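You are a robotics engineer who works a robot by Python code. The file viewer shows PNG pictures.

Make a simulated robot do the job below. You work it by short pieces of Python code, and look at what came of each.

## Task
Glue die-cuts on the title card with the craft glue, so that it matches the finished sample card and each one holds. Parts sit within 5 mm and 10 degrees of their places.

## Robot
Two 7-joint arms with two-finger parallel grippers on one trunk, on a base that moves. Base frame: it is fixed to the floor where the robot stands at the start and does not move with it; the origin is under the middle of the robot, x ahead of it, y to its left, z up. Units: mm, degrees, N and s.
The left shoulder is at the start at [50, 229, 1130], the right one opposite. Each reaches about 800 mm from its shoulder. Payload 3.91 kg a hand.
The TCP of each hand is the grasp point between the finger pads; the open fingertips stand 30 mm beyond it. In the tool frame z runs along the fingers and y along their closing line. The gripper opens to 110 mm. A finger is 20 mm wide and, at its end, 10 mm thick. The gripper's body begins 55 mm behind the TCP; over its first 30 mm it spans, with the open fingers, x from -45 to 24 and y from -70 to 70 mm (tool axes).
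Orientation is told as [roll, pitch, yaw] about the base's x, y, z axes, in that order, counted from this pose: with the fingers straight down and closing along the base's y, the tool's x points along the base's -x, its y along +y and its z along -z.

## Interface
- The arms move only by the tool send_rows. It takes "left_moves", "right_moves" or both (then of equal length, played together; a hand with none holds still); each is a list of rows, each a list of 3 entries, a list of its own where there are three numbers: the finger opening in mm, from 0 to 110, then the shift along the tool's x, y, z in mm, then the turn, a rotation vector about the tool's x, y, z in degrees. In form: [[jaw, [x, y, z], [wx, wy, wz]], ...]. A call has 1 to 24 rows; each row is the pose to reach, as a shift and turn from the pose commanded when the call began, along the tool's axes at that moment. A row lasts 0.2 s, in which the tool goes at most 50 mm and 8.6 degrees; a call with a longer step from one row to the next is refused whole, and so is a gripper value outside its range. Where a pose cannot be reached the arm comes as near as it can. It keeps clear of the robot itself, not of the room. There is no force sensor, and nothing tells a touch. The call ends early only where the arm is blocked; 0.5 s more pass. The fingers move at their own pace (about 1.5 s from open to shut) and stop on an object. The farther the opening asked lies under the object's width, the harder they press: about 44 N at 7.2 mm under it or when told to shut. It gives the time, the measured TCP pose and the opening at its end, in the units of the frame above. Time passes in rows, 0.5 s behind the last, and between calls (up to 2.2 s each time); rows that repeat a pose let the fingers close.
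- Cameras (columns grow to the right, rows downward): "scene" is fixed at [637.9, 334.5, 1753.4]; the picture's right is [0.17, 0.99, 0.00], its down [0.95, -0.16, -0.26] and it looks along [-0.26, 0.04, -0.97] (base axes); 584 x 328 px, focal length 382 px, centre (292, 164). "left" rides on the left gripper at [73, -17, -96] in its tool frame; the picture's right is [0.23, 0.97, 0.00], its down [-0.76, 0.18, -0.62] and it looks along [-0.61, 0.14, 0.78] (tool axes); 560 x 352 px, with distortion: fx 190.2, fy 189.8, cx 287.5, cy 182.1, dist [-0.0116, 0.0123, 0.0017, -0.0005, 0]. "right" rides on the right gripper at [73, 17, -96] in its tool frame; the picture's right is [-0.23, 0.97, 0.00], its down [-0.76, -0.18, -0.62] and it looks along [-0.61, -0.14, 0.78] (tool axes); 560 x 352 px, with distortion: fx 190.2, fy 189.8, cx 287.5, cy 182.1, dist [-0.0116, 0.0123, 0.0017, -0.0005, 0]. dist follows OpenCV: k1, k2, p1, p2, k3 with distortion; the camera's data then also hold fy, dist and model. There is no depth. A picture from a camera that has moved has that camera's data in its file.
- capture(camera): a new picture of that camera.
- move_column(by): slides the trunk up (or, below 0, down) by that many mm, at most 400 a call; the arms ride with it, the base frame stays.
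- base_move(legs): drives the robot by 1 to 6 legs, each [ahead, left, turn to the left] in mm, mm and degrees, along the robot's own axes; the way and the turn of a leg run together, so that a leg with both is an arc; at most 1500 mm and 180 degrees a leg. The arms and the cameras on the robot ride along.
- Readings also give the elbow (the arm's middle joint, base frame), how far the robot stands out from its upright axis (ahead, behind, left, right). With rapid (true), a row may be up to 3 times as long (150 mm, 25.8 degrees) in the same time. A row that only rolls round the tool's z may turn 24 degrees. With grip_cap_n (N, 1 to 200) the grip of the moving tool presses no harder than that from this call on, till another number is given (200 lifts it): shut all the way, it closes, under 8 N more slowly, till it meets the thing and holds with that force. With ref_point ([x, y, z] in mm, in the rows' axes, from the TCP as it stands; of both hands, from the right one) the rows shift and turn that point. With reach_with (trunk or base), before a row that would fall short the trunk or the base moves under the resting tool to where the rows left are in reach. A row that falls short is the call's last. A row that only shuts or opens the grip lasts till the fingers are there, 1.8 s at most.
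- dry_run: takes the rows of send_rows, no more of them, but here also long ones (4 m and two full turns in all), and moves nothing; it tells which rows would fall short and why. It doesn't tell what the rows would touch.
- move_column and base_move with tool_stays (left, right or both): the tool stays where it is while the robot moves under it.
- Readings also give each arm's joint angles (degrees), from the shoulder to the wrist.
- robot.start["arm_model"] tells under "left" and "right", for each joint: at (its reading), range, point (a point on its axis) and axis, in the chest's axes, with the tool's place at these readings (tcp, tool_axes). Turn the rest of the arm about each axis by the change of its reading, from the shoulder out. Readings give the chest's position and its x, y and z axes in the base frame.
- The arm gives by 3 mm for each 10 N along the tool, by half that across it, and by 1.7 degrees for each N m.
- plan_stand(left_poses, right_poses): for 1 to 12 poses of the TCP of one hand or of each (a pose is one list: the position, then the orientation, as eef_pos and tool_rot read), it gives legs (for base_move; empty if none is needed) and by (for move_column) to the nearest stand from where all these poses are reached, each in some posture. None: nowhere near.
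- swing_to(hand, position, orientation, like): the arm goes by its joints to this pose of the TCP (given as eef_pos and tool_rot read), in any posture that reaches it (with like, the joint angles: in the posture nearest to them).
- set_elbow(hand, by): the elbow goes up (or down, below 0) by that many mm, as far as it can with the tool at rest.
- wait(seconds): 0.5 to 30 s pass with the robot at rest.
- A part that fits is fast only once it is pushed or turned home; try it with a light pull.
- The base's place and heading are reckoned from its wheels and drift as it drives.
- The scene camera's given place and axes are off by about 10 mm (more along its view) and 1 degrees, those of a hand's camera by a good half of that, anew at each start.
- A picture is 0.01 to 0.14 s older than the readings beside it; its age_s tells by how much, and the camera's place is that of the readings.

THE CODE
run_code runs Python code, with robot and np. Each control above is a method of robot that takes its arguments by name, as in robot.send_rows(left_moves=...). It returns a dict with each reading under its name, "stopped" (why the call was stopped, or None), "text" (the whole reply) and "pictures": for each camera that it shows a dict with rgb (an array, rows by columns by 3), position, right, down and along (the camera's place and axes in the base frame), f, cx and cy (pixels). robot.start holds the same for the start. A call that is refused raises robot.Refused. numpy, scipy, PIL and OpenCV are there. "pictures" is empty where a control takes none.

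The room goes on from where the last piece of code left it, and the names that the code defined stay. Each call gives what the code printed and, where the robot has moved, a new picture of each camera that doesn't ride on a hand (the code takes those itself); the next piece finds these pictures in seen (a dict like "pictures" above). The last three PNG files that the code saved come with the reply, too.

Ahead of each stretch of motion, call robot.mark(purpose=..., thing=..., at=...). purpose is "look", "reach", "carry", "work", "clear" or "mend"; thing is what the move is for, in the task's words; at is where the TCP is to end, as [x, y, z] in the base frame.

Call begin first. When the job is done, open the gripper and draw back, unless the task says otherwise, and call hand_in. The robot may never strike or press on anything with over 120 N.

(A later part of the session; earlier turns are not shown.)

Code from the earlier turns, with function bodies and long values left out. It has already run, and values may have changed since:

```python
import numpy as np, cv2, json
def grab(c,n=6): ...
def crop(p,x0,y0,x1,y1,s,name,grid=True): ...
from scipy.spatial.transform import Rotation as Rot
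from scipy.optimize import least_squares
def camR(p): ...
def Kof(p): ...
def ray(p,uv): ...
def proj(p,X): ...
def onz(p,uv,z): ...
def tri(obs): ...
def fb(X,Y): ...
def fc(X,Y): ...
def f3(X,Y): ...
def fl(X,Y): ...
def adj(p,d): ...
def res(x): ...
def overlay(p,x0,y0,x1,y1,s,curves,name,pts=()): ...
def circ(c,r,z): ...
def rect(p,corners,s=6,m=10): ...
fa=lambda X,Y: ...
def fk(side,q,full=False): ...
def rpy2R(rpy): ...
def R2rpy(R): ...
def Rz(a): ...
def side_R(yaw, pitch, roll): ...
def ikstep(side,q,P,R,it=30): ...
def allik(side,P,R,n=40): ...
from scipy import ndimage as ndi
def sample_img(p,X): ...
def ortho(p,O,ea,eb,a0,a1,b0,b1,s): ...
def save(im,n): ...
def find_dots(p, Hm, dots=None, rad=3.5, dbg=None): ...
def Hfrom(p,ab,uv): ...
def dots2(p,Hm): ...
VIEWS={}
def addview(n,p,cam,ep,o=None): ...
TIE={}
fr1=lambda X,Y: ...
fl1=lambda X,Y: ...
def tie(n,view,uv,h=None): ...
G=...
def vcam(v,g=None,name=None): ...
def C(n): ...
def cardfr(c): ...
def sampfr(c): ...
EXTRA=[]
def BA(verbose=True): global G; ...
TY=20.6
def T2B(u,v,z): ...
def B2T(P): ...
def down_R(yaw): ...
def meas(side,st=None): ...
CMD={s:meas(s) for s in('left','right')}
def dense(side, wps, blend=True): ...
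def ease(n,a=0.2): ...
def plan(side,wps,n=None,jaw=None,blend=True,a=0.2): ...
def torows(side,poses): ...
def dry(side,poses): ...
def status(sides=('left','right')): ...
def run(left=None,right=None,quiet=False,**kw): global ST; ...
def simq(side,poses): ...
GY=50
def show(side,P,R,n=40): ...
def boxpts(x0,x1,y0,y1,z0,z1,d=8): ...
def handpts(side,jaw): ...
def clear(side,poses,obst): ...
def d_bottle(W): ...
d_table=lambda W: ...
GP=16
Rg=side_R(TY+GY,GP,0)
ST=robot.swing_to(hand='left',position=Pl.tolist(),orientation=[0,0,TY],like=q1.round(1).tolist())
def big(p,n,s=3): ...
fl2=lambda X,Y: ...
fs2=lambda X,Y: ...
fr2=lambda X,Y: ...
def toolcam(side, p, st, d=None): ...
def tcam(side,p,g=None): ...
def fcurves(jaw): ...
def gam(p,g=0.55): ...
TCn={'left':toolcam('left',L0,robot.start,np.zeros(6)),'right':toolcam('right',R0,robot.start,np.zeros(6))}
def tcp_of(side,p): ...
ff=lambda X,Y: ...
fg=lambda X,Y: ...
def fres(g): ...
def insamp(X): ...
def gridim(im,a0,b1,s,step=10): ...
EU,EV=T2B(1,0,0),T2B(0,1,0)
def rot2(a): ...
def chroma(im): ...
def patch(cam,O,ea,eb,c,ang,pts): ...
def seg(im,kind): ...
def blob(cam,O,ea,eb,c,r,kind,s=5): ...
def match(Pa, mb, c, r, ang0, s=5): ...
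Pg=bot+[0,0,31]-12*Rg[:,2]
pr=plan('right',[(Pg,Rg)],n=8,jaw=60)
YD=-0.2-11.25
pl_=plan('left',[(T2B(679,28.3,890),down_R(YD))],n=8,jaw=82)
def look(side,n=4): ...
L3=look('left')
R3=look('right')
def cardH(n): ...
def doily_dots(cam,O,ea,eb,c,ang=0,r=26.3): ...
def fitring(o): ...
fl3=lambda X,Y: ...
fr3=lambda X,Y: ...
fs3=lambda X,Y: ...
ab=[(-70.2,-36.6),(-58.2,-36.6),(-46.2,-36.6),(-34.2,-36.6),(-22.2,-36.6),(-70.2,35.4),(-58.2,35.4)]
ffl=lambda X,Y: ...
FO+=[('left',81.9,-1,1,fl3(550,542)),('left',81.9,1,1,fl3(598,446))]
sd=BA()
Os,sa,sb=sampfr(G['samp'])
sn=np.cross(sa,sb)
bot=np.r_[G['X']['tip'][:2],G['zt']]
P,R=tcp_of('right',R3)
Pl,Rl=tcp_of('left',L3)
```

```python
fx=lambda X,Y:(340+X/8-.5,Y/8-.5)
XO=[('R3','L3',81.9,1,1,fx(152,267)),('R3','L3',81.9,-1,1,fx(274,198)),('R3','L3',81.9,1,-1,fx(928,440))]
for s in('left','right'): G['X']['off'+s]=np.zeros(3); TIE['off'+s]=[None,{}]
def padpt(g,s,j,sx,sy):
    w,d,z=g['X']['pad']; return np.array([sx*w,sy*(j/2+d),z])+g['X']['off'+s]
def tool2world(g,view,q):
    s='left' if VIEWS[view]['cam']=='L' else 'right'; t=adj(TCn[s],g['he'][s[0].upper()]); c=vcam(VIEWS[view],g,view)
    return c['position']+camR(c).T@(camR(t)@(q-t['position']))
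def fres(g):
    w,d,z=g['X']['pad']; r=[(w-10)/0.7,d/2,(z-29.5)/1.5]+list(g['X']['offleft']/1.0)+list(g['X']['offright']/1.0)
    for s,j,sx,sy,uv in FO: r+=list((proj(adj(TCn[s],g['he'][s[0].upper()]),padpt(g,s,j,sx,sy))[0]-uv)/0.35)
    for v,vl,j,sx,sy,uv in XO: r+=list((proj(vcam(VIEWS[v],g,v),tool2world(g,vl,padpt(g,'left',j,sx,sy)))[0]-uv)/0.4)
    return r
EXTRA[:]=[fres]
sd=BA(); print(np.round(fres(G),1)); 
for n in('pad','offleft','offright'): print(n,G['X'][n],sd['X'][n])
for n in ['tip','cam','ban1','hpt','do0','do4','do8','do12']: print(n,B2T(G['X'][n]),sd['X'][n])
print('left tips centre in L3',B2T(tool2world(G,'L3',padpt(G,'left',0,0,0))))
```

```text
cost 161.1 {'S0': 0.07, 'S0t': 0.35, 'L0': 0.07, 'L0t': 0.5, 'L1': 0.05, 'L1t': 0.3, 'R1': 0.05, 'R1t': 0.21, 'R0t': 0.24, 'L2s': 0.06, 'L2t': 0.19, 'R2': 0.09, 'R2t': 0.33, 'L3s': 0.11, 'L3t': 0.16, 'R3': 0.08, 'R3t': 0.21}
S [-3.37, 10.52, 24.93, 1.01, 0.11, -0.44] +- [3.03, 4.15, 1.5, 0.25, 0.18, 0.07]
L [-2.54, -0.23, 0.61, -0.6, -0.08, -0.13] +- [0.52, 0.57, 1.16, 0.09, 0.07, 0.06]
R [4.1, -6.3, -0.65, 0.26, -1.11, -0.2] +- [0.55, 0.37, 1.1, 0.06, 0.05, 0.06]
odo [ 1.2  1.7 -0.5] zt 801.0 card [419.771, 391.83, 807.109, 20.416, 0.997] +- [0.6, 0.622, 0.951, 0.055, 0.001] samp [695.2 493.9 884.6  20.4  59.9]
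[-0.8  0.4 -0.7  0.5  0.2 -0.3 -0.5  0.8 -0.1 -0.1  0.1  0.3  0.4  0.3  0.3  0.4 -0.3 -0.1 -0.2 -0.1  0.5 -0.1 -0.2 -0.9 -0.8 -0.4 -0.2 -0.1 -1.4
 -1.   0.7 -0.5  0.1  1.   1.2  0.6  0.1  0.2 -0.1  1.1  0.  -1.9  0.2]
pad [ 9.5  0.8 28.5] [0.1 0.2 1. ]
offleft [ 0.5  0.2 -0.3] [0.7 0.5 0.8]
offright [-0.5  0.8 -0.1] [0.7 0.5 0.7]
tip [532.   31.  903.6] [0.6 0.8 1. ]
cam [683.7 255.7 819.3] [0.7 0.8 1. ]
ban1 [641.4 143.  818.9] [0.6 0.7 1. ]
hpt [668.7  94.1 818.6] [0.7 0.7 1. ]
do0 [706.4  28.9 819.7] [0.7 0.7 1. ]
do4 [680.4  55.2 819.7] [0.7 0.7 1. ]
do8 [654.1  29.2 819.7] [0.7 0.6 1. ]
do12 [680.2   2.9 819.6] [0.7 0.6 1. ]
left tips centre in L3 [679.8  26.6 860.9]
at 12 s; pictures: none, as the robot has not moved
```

```python
Pd=T2B(679.5,30.5,845.7)
pl_=plan('left',[(Pd,down_R(YD))],n=6,jaw=76)
pr=[(0,)+CMD['right']]*6
robot.mark(purpose='reach',thing='doily die-cut',at=Pd.round(0).tolist())
run(left=pl_,right=pr,grip_cap_n=5)
L4=look('left'); R4=look('right'); big(L4,'a.png'); big(R4,'b.png')
addview('L4',L4,'L',1); addview('R4',R4,'R',1)
print('tips',B2T(tool2world(G,'L4',padpt(G,'left',0,0,0))))
crop(gam(R4,.7),330,30,470,125,10,'c.png')
```

```text
left T [677.9  31.8 845.7] err(T) [-1.6  1.3  0. ] rot err [ 0.  -0.1  0. ] jaw 75.5 q [83.4, 0.1, -98.5, 57.1, 89.0, -79.3, 46.4] elbow [ 502.  271. 1090.]
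right T [521.7  21.4 836.8] err(T) [0.1 0.4 0. ] rot err [0.  0.1 0.1] jaw 29.3 q [65.8, 47.3, -118.6, 123.5, -49.4, -38.9, -68.9] elbow [ 393. -385. 1033.]
t 13.9 chest z 1130.5 stopped None
left cam-derived T [679.4  29.6 845.5] err [-0.1 -0.9 -0.2] rot err [0.01, 0.01, -0.12]
right cam-derived T [523.6  22.3 836.6] err [ 2.   1.3 -0.1] rot err [0.05, -0.01, 0.07]
tips [678.9  29.8 817.3]
at 14 s; pictures: scene, a.png, b.png, c.png
```

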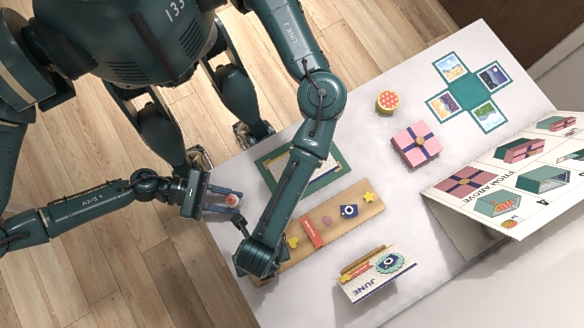

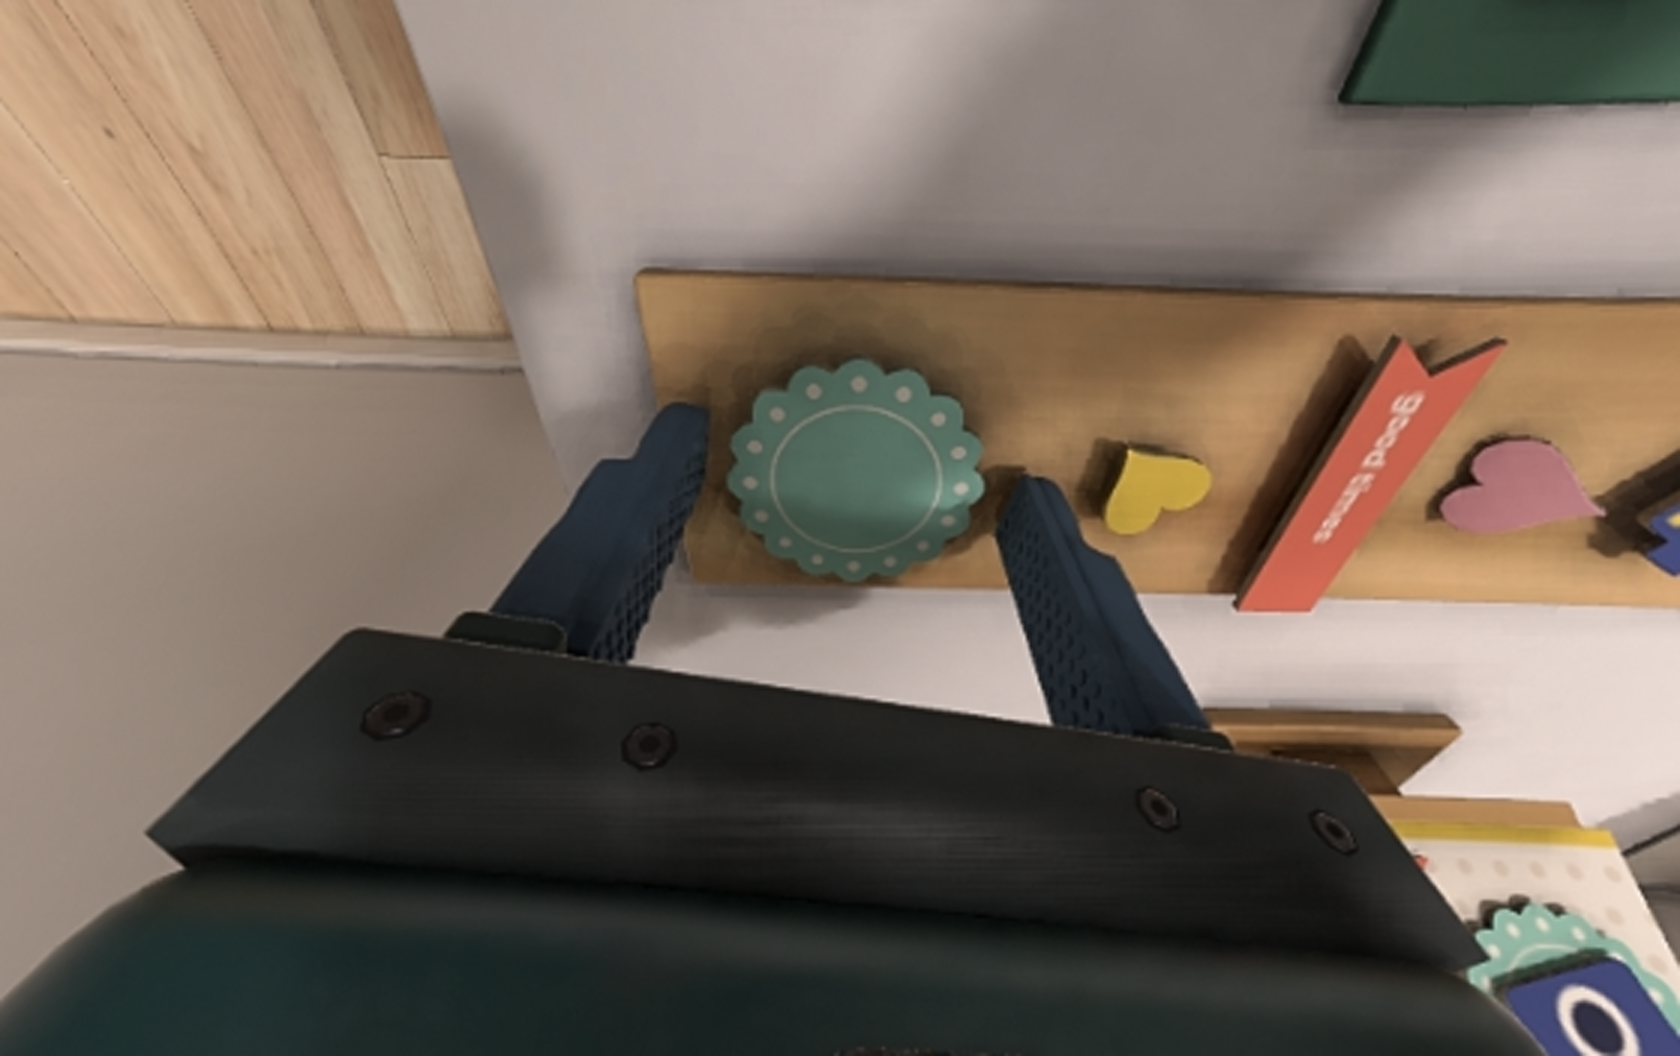

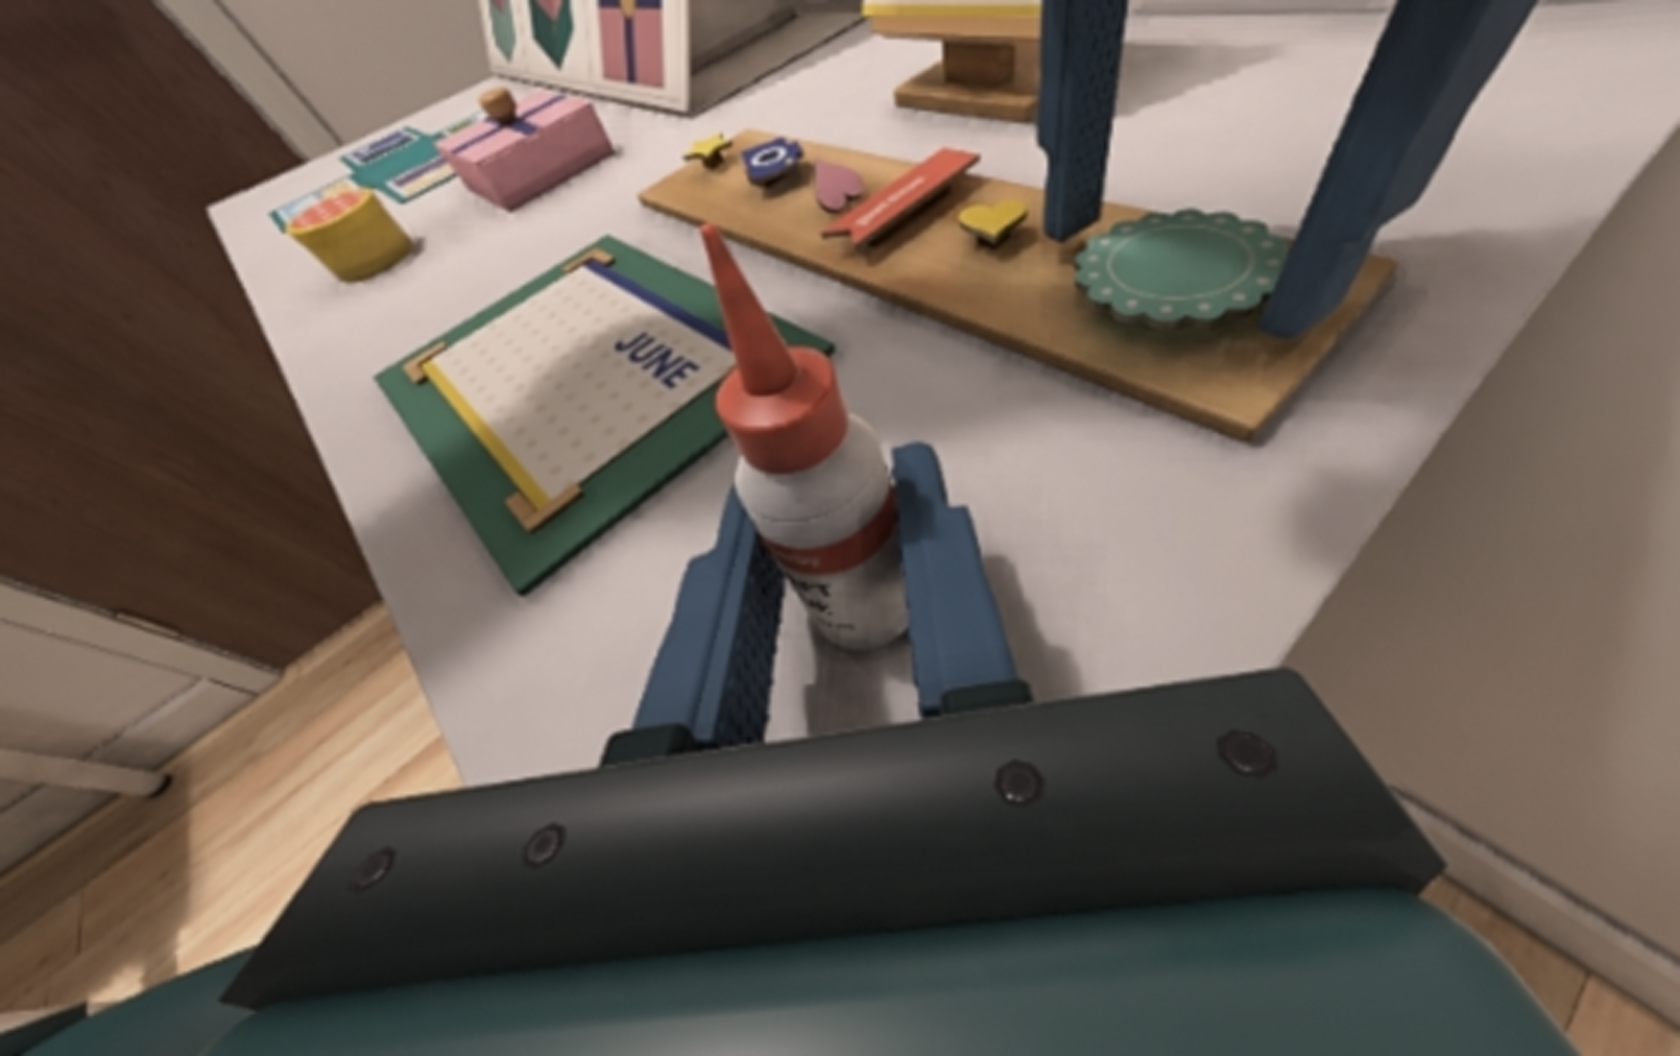

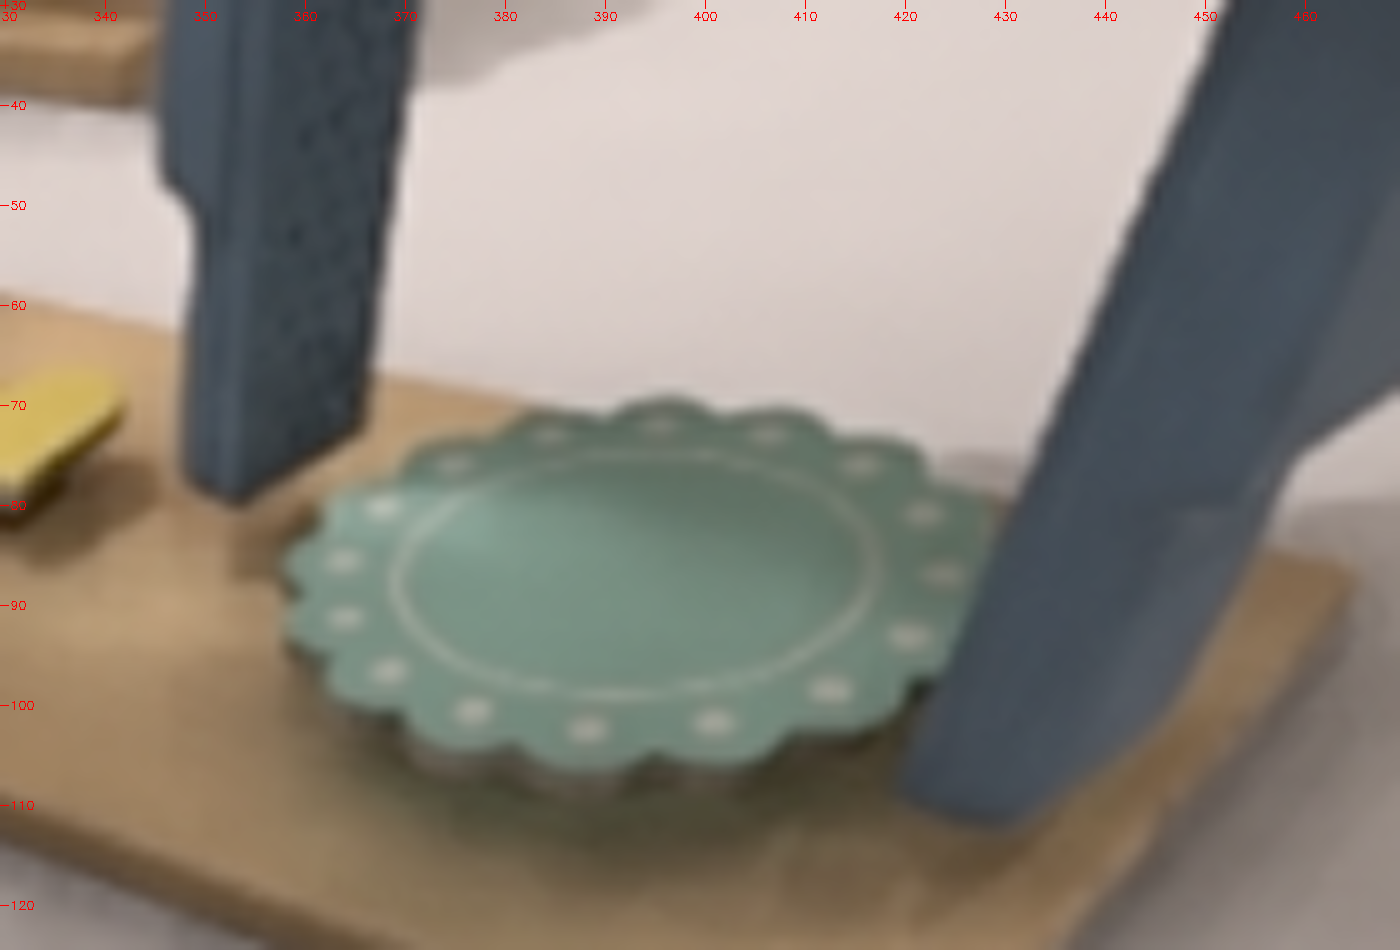

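```python
ZD=819.6
for v in('L4','R4'):
    o=doily_dots(C(v),np.array([0,0,ZD]),-EV,EU,(-29,680)); x_,e,n=fitring(o); print(v,np.round(x_,2).tolist(),round(e,2),n)
    for k in(0,4,8,12): 
        q=x_[:2]+x_[3]*rot2(x_[2]+22.5*k)@[0,1]; tie('do%d'%k,v,proj(C(v),np.array([0,0,ZD])-q[0]*EV+q[1]*EU)[0])
VIEWS['R4']['dots'],_=dots2(R4,cardH('R4'))
fx=lambda X,Y:(330+X/10-.5,30+Y/10-.5)
XO+=[('R4','L4',75.8,1,1,fx(238,511)),('R4','L4',75.8,-1,1,fx(366,429)),('R4','L4',75.8,1,-1,fx(895,792))]
for n,uv in dict(trayNR=(636,278),trayFR=(692,583),hpt=(1127,448),ban1=(1401,340),ban2=(1508,343),ban3=(1237,610),ban4=(1312,612),matFR=(1340,101)).items(): tie(n,'L4',f3(*uv))
sd=BA(); print(np.round(fres(G)[-12:],1)); 
for n in('pad','offleft'): print(n,G['X'][n],sd['X'][n])
for n in ['tip','cam','ban1','ban2','ban3','ban4','hpt','do0','do4','do8','do12']: print(n,B2T(G['X'][n]),sd['X'][n])
print('tips',B2T(tool2world(G,'L4',padpt(G,'left',0,0,0))))
```

```text
L4 [-28.08, 680.15, -0.38, 26.07] 0.06 16
R4 [-28.95, 679.92, -0.16, 25.9] 0.1 16
63 rms 0.093
cost 188.9 {'S0': 0.07, 'S0t': 0.35, 'L0': 0.07, 'L0t': 0.5, 'L1': 0.05, 'L1t': 0.3, 'R1': 0.05, 'R1t': 0.22, 'R0t': 0.25, 'L2s': 0.06, 'L2t': 0.19, 'R2': 0.09, 'R2t': 0.33, 'L3s': 0.11, 'L3t': 0.19, 'R3': 0.08, 'R3t': 0.25, 'L4t': 0.24, 'R4': 0.09, 'R4t': 0.11}
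S [-2.98, 9.91, 23.88, 1.04, 0.13, -0.45] +- [3.02, 4.13, 1.46, 0.25, 0.18, 0.07]
L [-2.0, -0.02, 0.39, -0.61, -0.05, -0.13] +- [0.54, 0.47, 1.15, 0.08, 0.06, 0.06]
R [3.92, -6.12, -1.31, 0.26, -1.12, -0.21] +- [0.53, 0.33, 1.09, 0.05, 0.04, 0.06]
odo [ 1.1  1.3 -0.5] zt 801.0 card [419.671, 391.833, 807.148, 20.417, 0.998] +- [0.587, 0.618, 0.93, 0.052, 0.001] samp [695.4 494.1 884.6  20.4  59.9]
[ 0.1 -0.3  1.  -0.1 -2.  -0.  -0.1 -0.6  0.4  0.8 -0.1  1.2]
pad [ 9.5  0.9 28.1] [0.1 0.2 1.1]
offleft [ 0.5  0.6 -0.2] [0.7 0.6 0.8]
tip [531.9  30.9 903.8] [0.6 0.8 1. ]
cam [683.8 255.8 819.4] [0.7 0.8 1. ]
ban1 [641.5 143.  819.1] [0.6 0.7 1. ]
ban2 [641.7 165.  819.3] [0.6 0.7 1. ]
ban3 [720.9 142.9 819. ] [0.7 0.7 1. ]
ban4 [720.8 164.5 819.6] [0.7 0.8 1. ]
hpt [668.8  93.9 818.4] [0.6 0.7 1. ]
do0 [706.5  28.8 819.7] [0.7 0.6 1. ]
do4 [680.5  55.1 819.7] [0.6 0.6 1. ]
do8 [654.2  29.  819.7] [0.6 0.6 1. ]
do12 [680.2   2.8 819.7] [0.7 0.6 1. ]
tips [679.1  30.7 817.4]
at 14 s; pictures: none, as the robot has not moved
```

```python
Pd2=T2B(680.3,29.3,845.4)
robot.mark(purpose='reach',thing='doily die-cut',at=Pd2.round(0).tolist())
run(left=[(0,Pd2,down_R(YD))]*4,grip_cap_n=6)
L5=look('left'); R5=look('right'); addview('L5',L5,'L',1)
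crop(gam(L5,.7),200,100,370,210,8,'a.png'); crop(gam(R5,.7),330,30,470,125,10,'c.png')
o=doily_dots(C('L5'),np.array([0,0,ZD]),-EV,EU,(-29,680)); print(fitring(o))
# nozzle tip in the tool frame
crop(gam(R5,.7),220,60,260,100,20,'b.png')
```

```text
left T [680.5  30.4 845. ] err(T) [ 0.2  1.1 -0.4] rot err [ 0.  -0.1  0. ] jaw 62.4 q [83.3, -0.4, -98.4, 56.1, 88.9, -79.3, 46.0] elbow [ 505.  269. 1094.]
t 15.1 chest z 1130.5 stopped None
left cam-derived T [680.2  28.4 845.8] err [-0.1 -0.9  0.4] rot err [0.1, -0.02, -0.0]
right cam-derived T [523.6  22.3 836.5] err [ 2.   1.3 -0.2] rot err [0.06, 0.01, 0.08]
(array([-29.2, 680. ,  -0.2,  26.4]), np.float64(0.08264404162110688), 16)
at 15 s; pictures: scene, a.png, c.png, b.png
```

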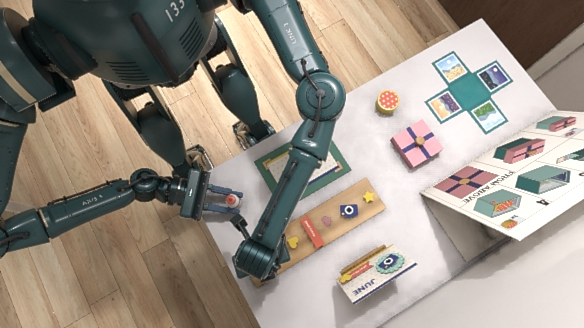

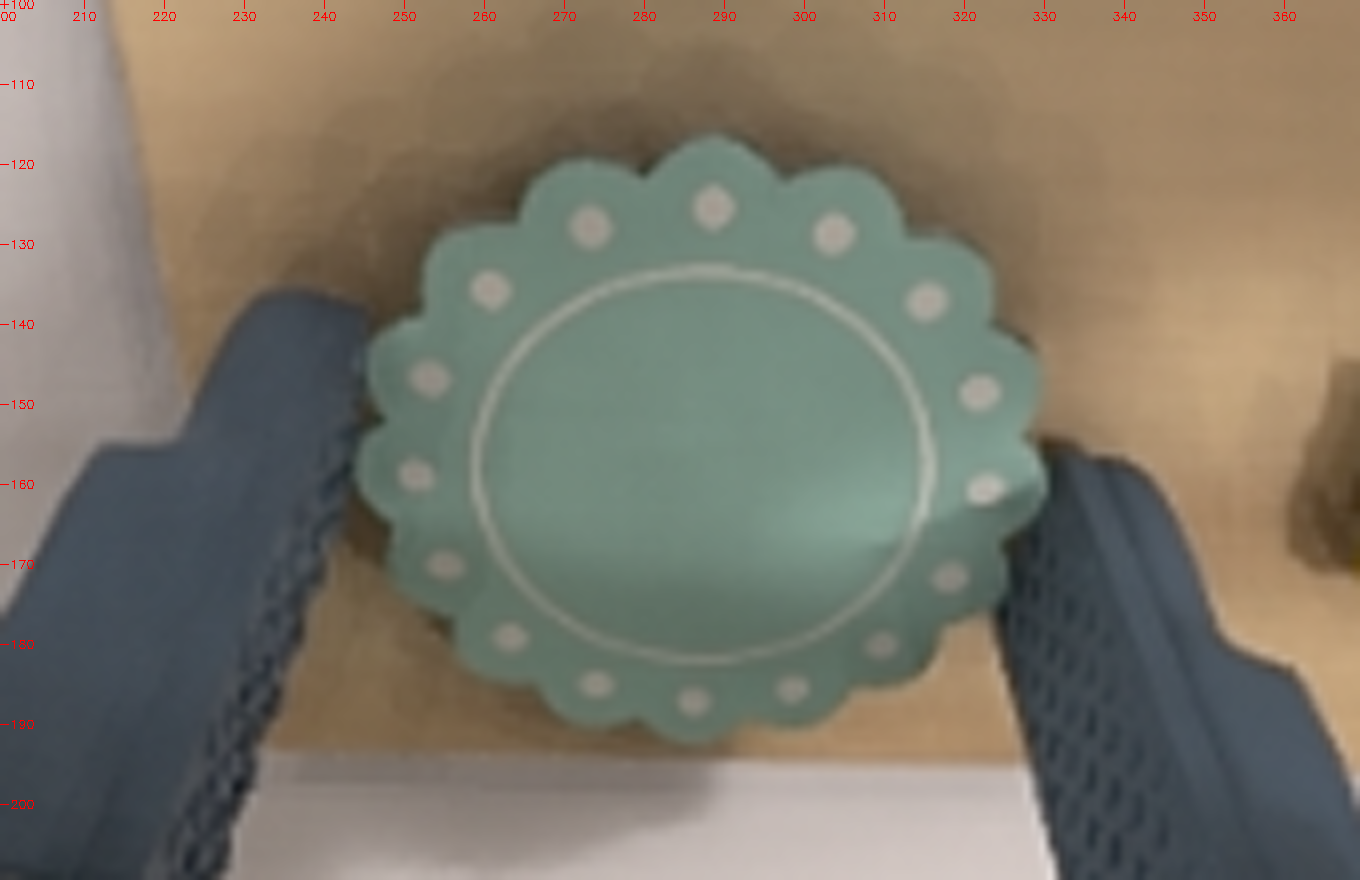

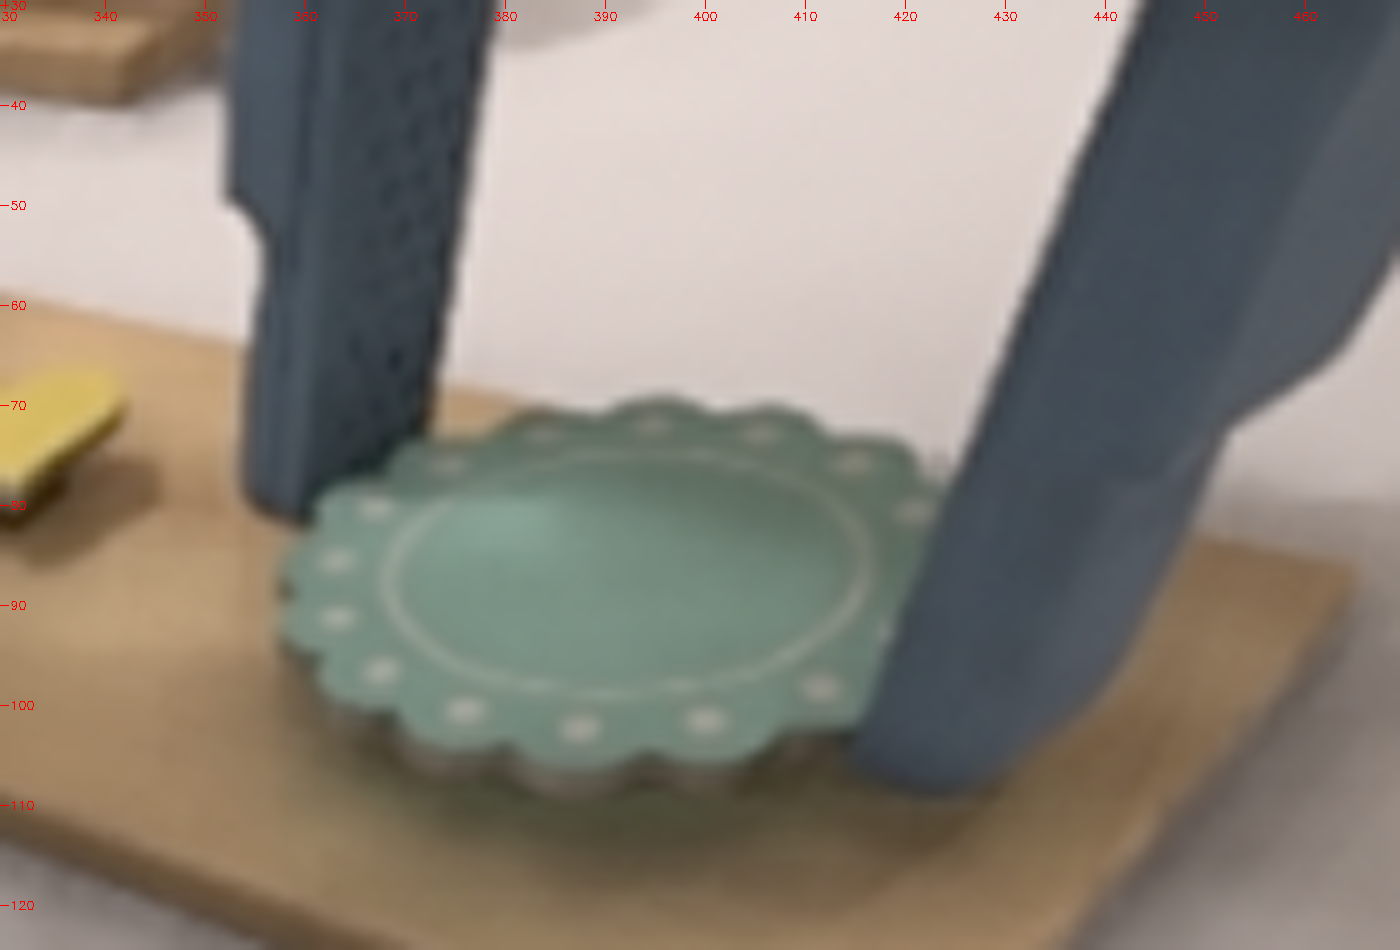

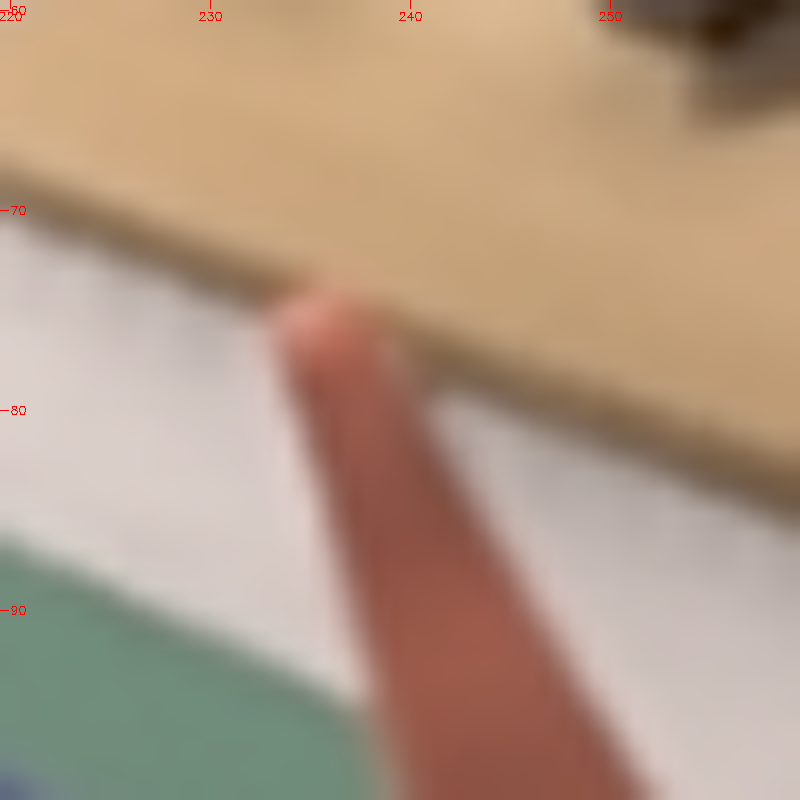

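```python
def toolpose(view):
    o=tool2world(G,view,np.zeros(3)); return o,np.array([tool2world(G,view,e)-o for e in np.eye(3)]).T
def CARD(a,b,h=0):
    O,ea,eb=cardfr(G['card']); k=G['card'][4]; return O+a*k*ea+b*k*eb+[0,0,h]
def incard(X):
    O,ea,eb=cardfr(G['card']); k=G['card'][4]; d=np.array(X)-O; return np.array([d@ea/k,d@eb/k,d[2]])
addview('R5',R5,'R',1)
Pr,Rr=toolpose('R5'); tip0=G['X']['tip']; v=ray(C('R5'),(235.3,75.4))[0]; cpos=C('R5')['position']; tip0=cpos+v*((tip0-cpos)@v)
TIP=Rr.T@(tip0-Pr); AX=Rr.T@[0,0,1]; print('tip in tool',TIP,AX)
BOT_HOME=(CMD['right'][0].copy(),CMD['right'][1].copy())
def bottlepts():
    e1=np.array([0,1.,0]); e2=np.cross(AX,e1); o=[]
    for h,r in[(0,1),(-12,3),(-26,5),(-27,10),(-38,10),(-46,15.5),(-60,15.5),(-75,15.5),(-90,15.5),(-103,15.5)]:
        for a in np.arange(0,6.28,0.5): o.append(TIP+h*AX+r*(np.cos(a)*e1+np.sin(a)*e2))
    return np.array(o)
from scipy.spatial import cKDTree
def allpts(side,pose,held=None):
    j,P,R=pose; j={'left':max(j,30),'right':30}[side] if held is None else held
    p=np.vstack(list(handpts(side,j).values())+([bottlepts()] if side=='right' else []))
    return P+p@R.T
def armpts(side,q):
    ch=np.array(ST['chest position']); A=np.array(ST['chest axes']); pts=fk(side,q,True)[2]@A+ch
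    return np.linspace(pts[3],pts[5],12)
def both(pl,pr,jl=None):
    n=max(len(pl),len(pr)); pl=list(pl)+[pl[-1]]*(n-len(pl)); pr=list(pr)+[pr[-1]]*(n-len(pr))
    ch=np.array(ST['chest position']); A=np.array(ST['chest axes']); q={s:np.array(ST[s+'_joint angles']) for s in('left','right')}; out=[]
    for a,b in zip(pl,pr):
        for s,p in(('left',a),('right',b)): q[s]=ikstep(s,q[s],A@(p[1]-ch),A@p[2],10)[0]
        WL=allpts('left',a,jl); WR=allpts('right',b); t=cKDTree(WR)
        out.append((t.query(WL)[0].min(),t.query(armpts('left',q['left']))[0].min()-50,WR[:,2].min()-G['card'][2]))
    out=np.array(out); print('hand-hand',out[:,0].round(0),'\nforearm-right',out[:,1].round(0),'\nright low',out[:,2].round(0)); print(q)
PSI=25; GY2=50
def glueR(yaw=None,psi=None,roll=180): return side_R(TY+(GY2 if yaw is None else yaw),PSI if psi is None else psi,roll)
def tip2tcp(T,R): return np.array(T)-R@TIP
WAIT=T2B(560,412,912)
pl_=plan('left',[(CMD['left'][0]+[0,0,30],down_R(YD)),(T2B(645,150,905),down_R(YD)),(WAIT,down_R(YD))],n=14,jaw=0)
def curve(keys,n,a=0.2):
    # keys: (s,tip xyz,yaw,pitch,roll) -> n poses with the nozzle tip on a smooth curve
    from scipy.interpolate import PchipInterpolator
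    f=PchipInterpolator([k[0] for k in keys],[np.r_[k[1],k[2:]] for k in keys]); out=[]
    for s in ease(n,a)*keys[-1][0]:
        x=f(s); R=side_R(TY+x[3],x[4],x[5]); out.append((0,tip2tcp(x[:3],R),R))
    return out
def steps(side,poses):
    PP=np.vstack([CMD[side][0]]+[p[1] for p in poses]); RR=Rot.from_matrix([CMD[side][1]]+[p[2] for p in poses])
    print('max step',np.linalg.norm(np.diff(PP,axis=0),axis=1).max().round(1),np.degrees((RR[:-1].inv()*RR[1:]).magnitude()).max().round(1))
T0=CMD['right'][0]+CMD['right'][1]@TIP
G1=CARD(-37+12,4.6,22)
keys=[(0,T0,GY,GP,0),(3,T0+[0,0,35],GY,GP,3),(12,T2B(560,130,945),GY,19,70),(18,G1+[0,0,75],GY2,22,125),(25,G1,GY2,PSI,180)]
pr=curve(keys,27,0.1); steps('right',pr)
pr=[(0,)+CMD['right']]*3+pr
both(pl_,pr,64); dry('right',pr[3:]); dry('left',pl_)
clear('right',[(30,)+pr[-1][1:]],dict(card=lambda W:W[:,2]-G['card'][2]))
```

```text
tip in tool [67.4  0.5 -7.2] [ 1.  -0.  -0.3]
max step 28.1 9.4
hand-hand [ 79.  90.  95.  90.  98. 107. 127. 148. 161. 173. 183. 192. 194. 185. 162. 142. 120.  94.  66.  43.  28.  21.  22.  25.  30.  37.  40.  46.  51.
  55.] 
forearm-right [152. 165. 177. 182. 185. 191. 205. 223. 240. 256. 267. 271. 270. 259. 239. 219. 197. 175. 154. 139. 127. 122. 121. 123. 128. 136. 145. 155. 164.
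 168.] 
right low [-7. -7. -7. -0. 12. 23. 28. 29. 30. 32. 36. 40. 42. 46. 53. 62. 70. 78. 81. 81. 82. 84. 85. 78. 70. 59. 48. 37. 27. 21.]
{'left': array([ 93.1,  72.1, -99. , 109.8,  88.9, -84. ,  26.4]), 'right': array([ 22.5,  -7.7, -58. ,  98.5,   0.4, -52.9,  16.2])}
every row is in reach
every row is in reach
{('fing', 'card'): (58.3, 0), ('body', 'card'): (79.8, 0), ('cam', 'card'): (32.5, 0)}
at 15 s; pictures: scene
```

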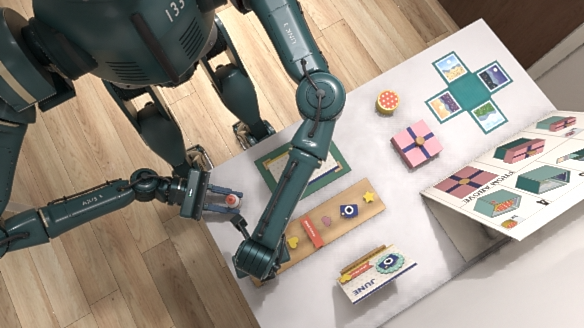

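```python
WAIT=T2B(555,425,912)
pl_=plan('left',[(CMD['left'][0]+[0,0,30],down_R(YD)),(T2B(645,150,905),down_R(YD)),(WAIT,down_R(YD))],n=14,jaw=0)
K1=(T2B(548,70,945),GY,18,30)
pr1=[(0,)+CMD['right']]*3+curve([(0,T0,GY,GP,0),(4,T0+[0,0,28],GY,GP,2),(10,)+K1],11); steps('right',pr1); both(pl_,pr1,64)
robot.mark(purpose='carry',thing='doily die-cut',at=WAIT.round(0).tolist())
run(left=pl_,right=pr1)
pr2=curve([(0,)+K1,(6,T2B(560,150,942),GY,19,72),(13,G1+[0,0,72],GY2,22,126),(20,G1,GY2,PSI,180)],22,0.12); steps('right',pr2); both([(0,)+CMD['left']],pr2,64)
robot.mark(purpose='carry',thing='craft glue',at=pr2[-1][1].round(0).tolist())
run(right=pr2)
L6=look('left'); R6=look('right'); big(L6,'a.png'); big(R6,'b.png')
```

```text
max step 14.5 6.2
hand-hand [ 80.  90.  95.  91. 102. 114. 135. 159. 180. 198. 214. 229. 239. 244.] 
forearm-right [152. 166. 178. 185. 192. 201. 215. 234. 254. 274. 294. 306. 313. 317.] 
right low [-7. -7. -7. -2.  5. 13. 19. 23. 26. 28. 31. 35. 38. 40.]
{'left': array([ 93.2,  74.3, -99.1, 109.9,  88.8, -84.1,  24.4]), 'right': array([  67. ,   37.9, -110. ,  129.5,  -23.8,  -47.3,  -59.1])}
left T [556.4 425.1 911.9] err(T) [ 1.4  0.1 -0.1] rot err [ 0.  -0.1  0. ] jaw 62.7 q [90.2, 74.3, -96.7, 109.7, 87.8, -83.8, 24.4] elbow [ 301.  584. 1135.]
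right T [516.3  85.5 888.6] err(T) [1.6 2.1 1.1] rot err [0.1 0.1 0.1] jaw 29.0 q [66.6, 37.6, -110.3, 128.4, -24.9, -46.7, -58.2] elbow [ 427. -343. 1029.]
t 18.4 chest z 1138.2 stopped None
max step 20.1 7.7
hand-hand [236. 221. 204. 186. 167. 149. 132. 114.  95.  75.  58.  44.  34.  31.  32.  35.  40.  46.  52.  58.  65.  69.] 
forearm-right [310. 295. 278. 262. 245. 228. 211. 193. 177. 162. 150. 140. 133. 129. 129. 131. 136. 144. 152. 162. 172. 177.] 
right low [42. 42. 43. 45. 49. 55. 61. 69. 75. 78. 78. 79. 80. 82. 82. 76. 68. 58. 48. 36. 27. 21.]
{'left': array([ 90.1,  74.3, -96.8, 109.7,  87.7, -83.6,  24.3]), 'right': array([ 21.4,  -7.8, -57.7,  97.6,  -0. , -51.6,  15.5])}
right T [559.5 271.4 886.5] err(T) [ 1.2  0.9 -0.7] rot err [ 0.  -0.2 -0.1] jaw 29.0 q [24.1, -6.4, -60.0, 97.6, 0.0, -51.6, 19.3] elbow [ 332. -116.  861.]
t 23.2 chest z 1137.9 stopped None
left cam-derived T [556.8 423.6 912. ] err [ 1.8 -1.4  0. ] rot err [0.08, -0.01, 0.01]
right cam-derived T [560.3 271.2 885.4] err [ 2.   0.6 -1.9] rot err [0.07, -0.29, 0.01]
at 23 s; pictures: scene, a.png, b.png
```

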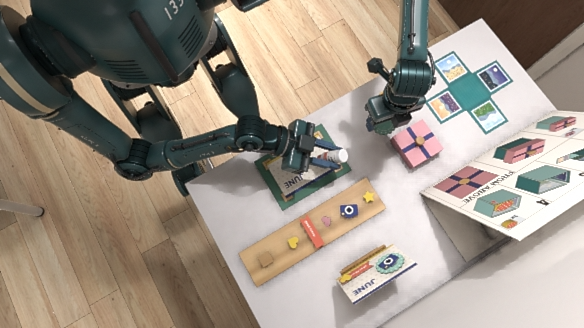

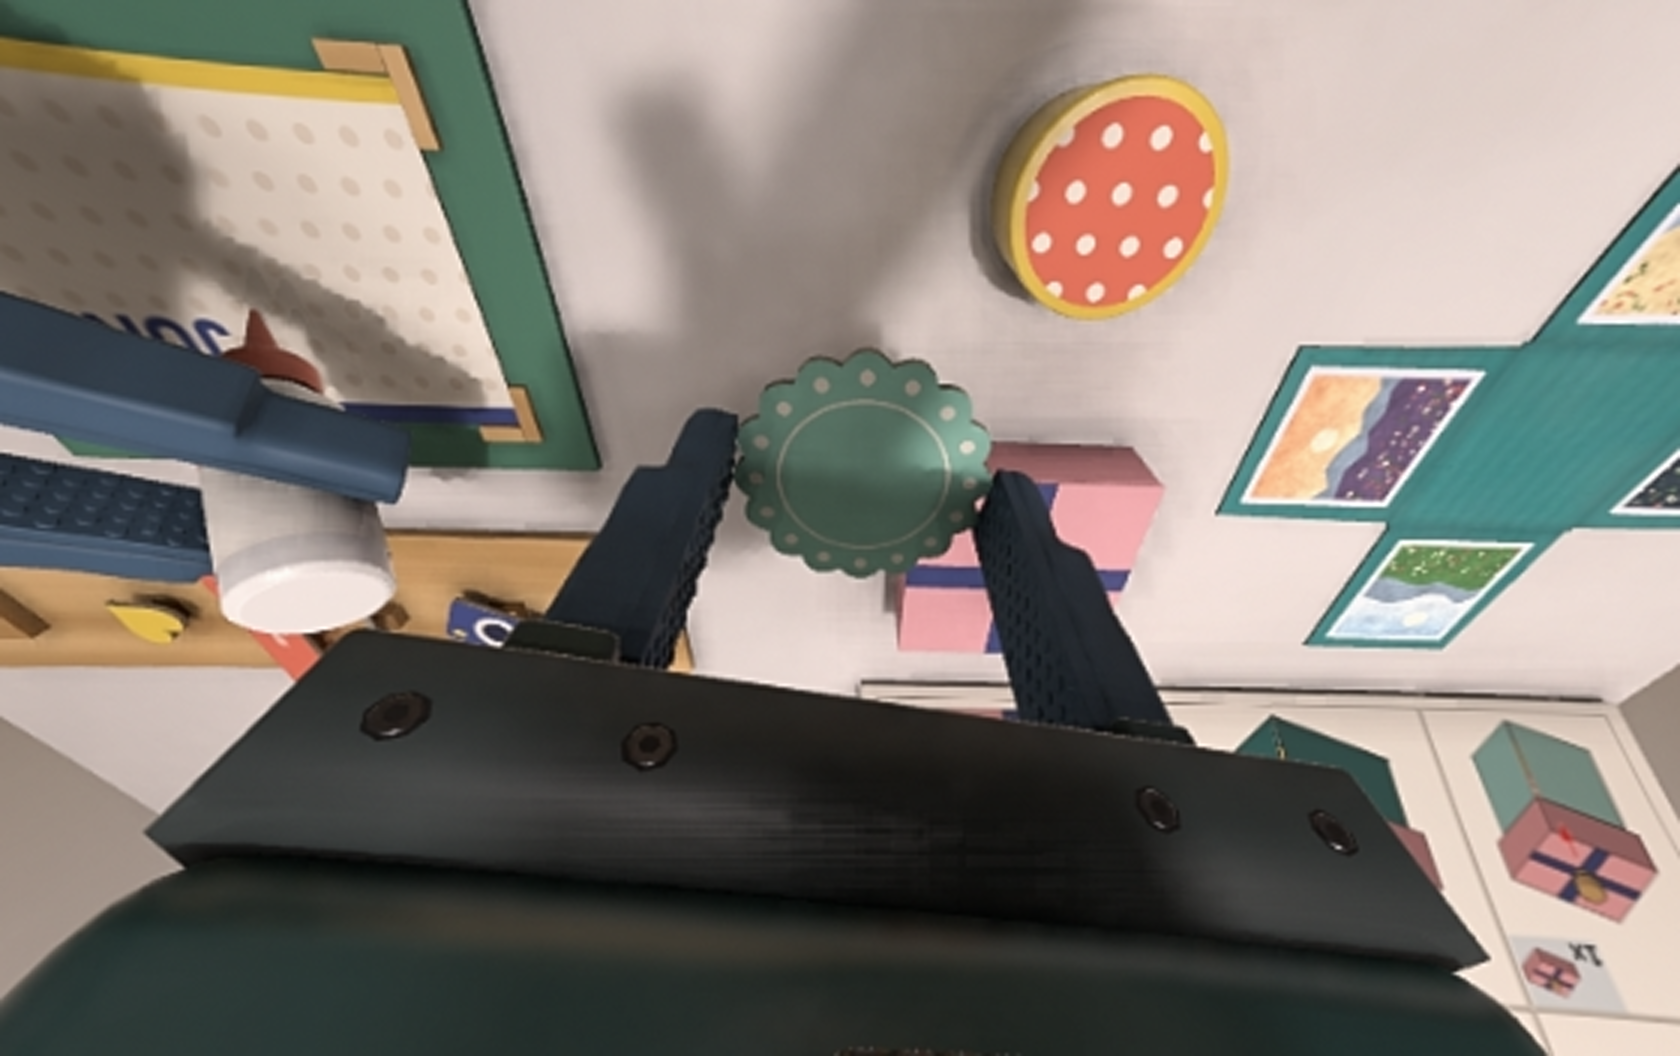

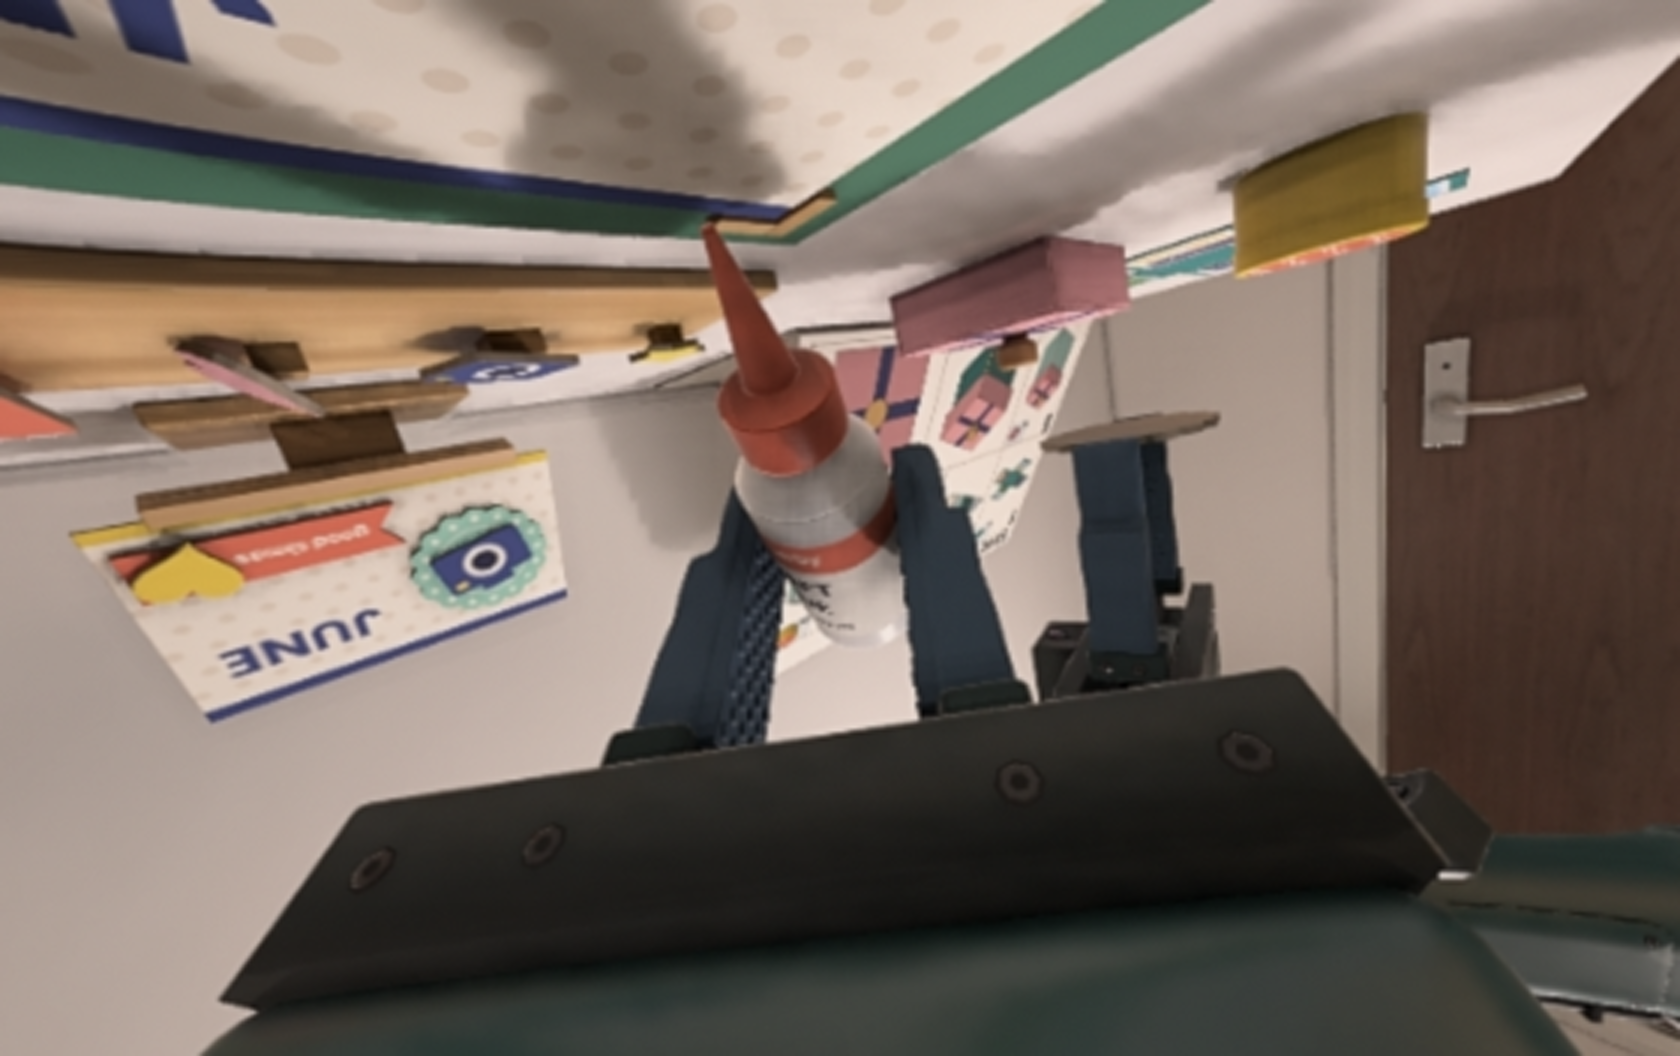

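```python
addview('L6',L6,'L',1); addview('R6',R6,'R',1)
VIEWS['L6']['dots'],_=dots2(L6,cardH('L6')); VIEWS['R6']['dots'],_=dots2(R6,cardH('R6'))
def sampH(n):
    O,ea,eb=sampfr(G['samp']); k=G['card'][4]; c=C(n); return lambda q:proj(c,O+q[:,:1]*k*ea+q[:,1:]*k*eb)
for n,uv in dict(sBR=(69,534),sBL=(545,451),sTL=(567,598),sTR=(209,723),slens=(484,560)).items(): tie(n,'R6',f3(*uv))
tie('matFL','L6',f3(601,470))
tie('tip6','L6',f3(254,309)); tie('tip6','R6',f3(707.5,227))
sd=BA()
Pr,Rr=toolpose('R6'); print('tip tri',incard(G['X']['tip6']),'tip model',incard(Pr+Rr@TIP),'cmd',incard(CMD['right'][0]+CMD['right'][1]@TIP), 'in tool',Rr.T@(G['X']['tip6']-Pr))
Os,sa,sb=sampfr(G['samp']); sn=np.cross(sa,sb); print('lens',insamp(G['X']['slens']))
save(np.vstack([gridim(ortho(C(v),Os+6*sn,sa,sb,-80,80,-55,55,7),-80,55,7) for v in('L2','R6')]),'a.png')
crop(gam(L6,.8),40,70,140,140,10,'b.png')
```

```text
34 rms 0.156
12 rms 0.213
cost 234.4 {'S0': 0.07, 'S0t': 0.36, 'L0': 0.07, 'L0t': 0.5, 'L1': 0.06, 'L1t': 0.3, 'R1': 0.05, 'R1t': 0.21, 'R0t': 0.28, 'L2s': 0.06, 'L2t': 0.21, 'R2': 0.09, 'R2t': 0.33, 'L3s': 0.11, 'L3t': 0.19, 'R3': 0.08, 'R3t': 0.24, 'L4t': 0.25, 'R4': 0.09, 'R4t': 0.11, 'L6': 0.16, 'L6t': 0.17, 'R6': 0.25, 'R6t': 0.25}
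S [-2.78, 10.5, 23.38, 1.0, 0.12, -0.49] +- [2.91, 4.15, 1.18, 0.25, 0.17, 0.06]
L [-1.89, -0.14, 0.53, -0.6, -0.05, -0.16] +- [0.48, 0.37, 0.54, 0.07, 0.05, 0.05]
R [3.78, -5.91, -1.25, 0.24, -1.12, -0.25] +- [0.24, 0.3, 0.5, 0.04, 0.04, 0.04]
odo [ 0.7  1.5 -0.6] zt 800.7 card [419.634, 392.176, 806.867, 20.376, 0.999] +- [0.267, 0.454, 0.426, 0.04, 0.001] samp [695.6 494.3 884.5  20.4  59.9]
tip tri [-23.9   5.5  21.3] tip model [-24.9   6.8  20.7] cmd [-24.6   4.5  22.3] in tool [67.6  0.9 -8.8]
lens [-36.4   2.7   6.3]
at 23 s; pictures: a.png, b.png
```

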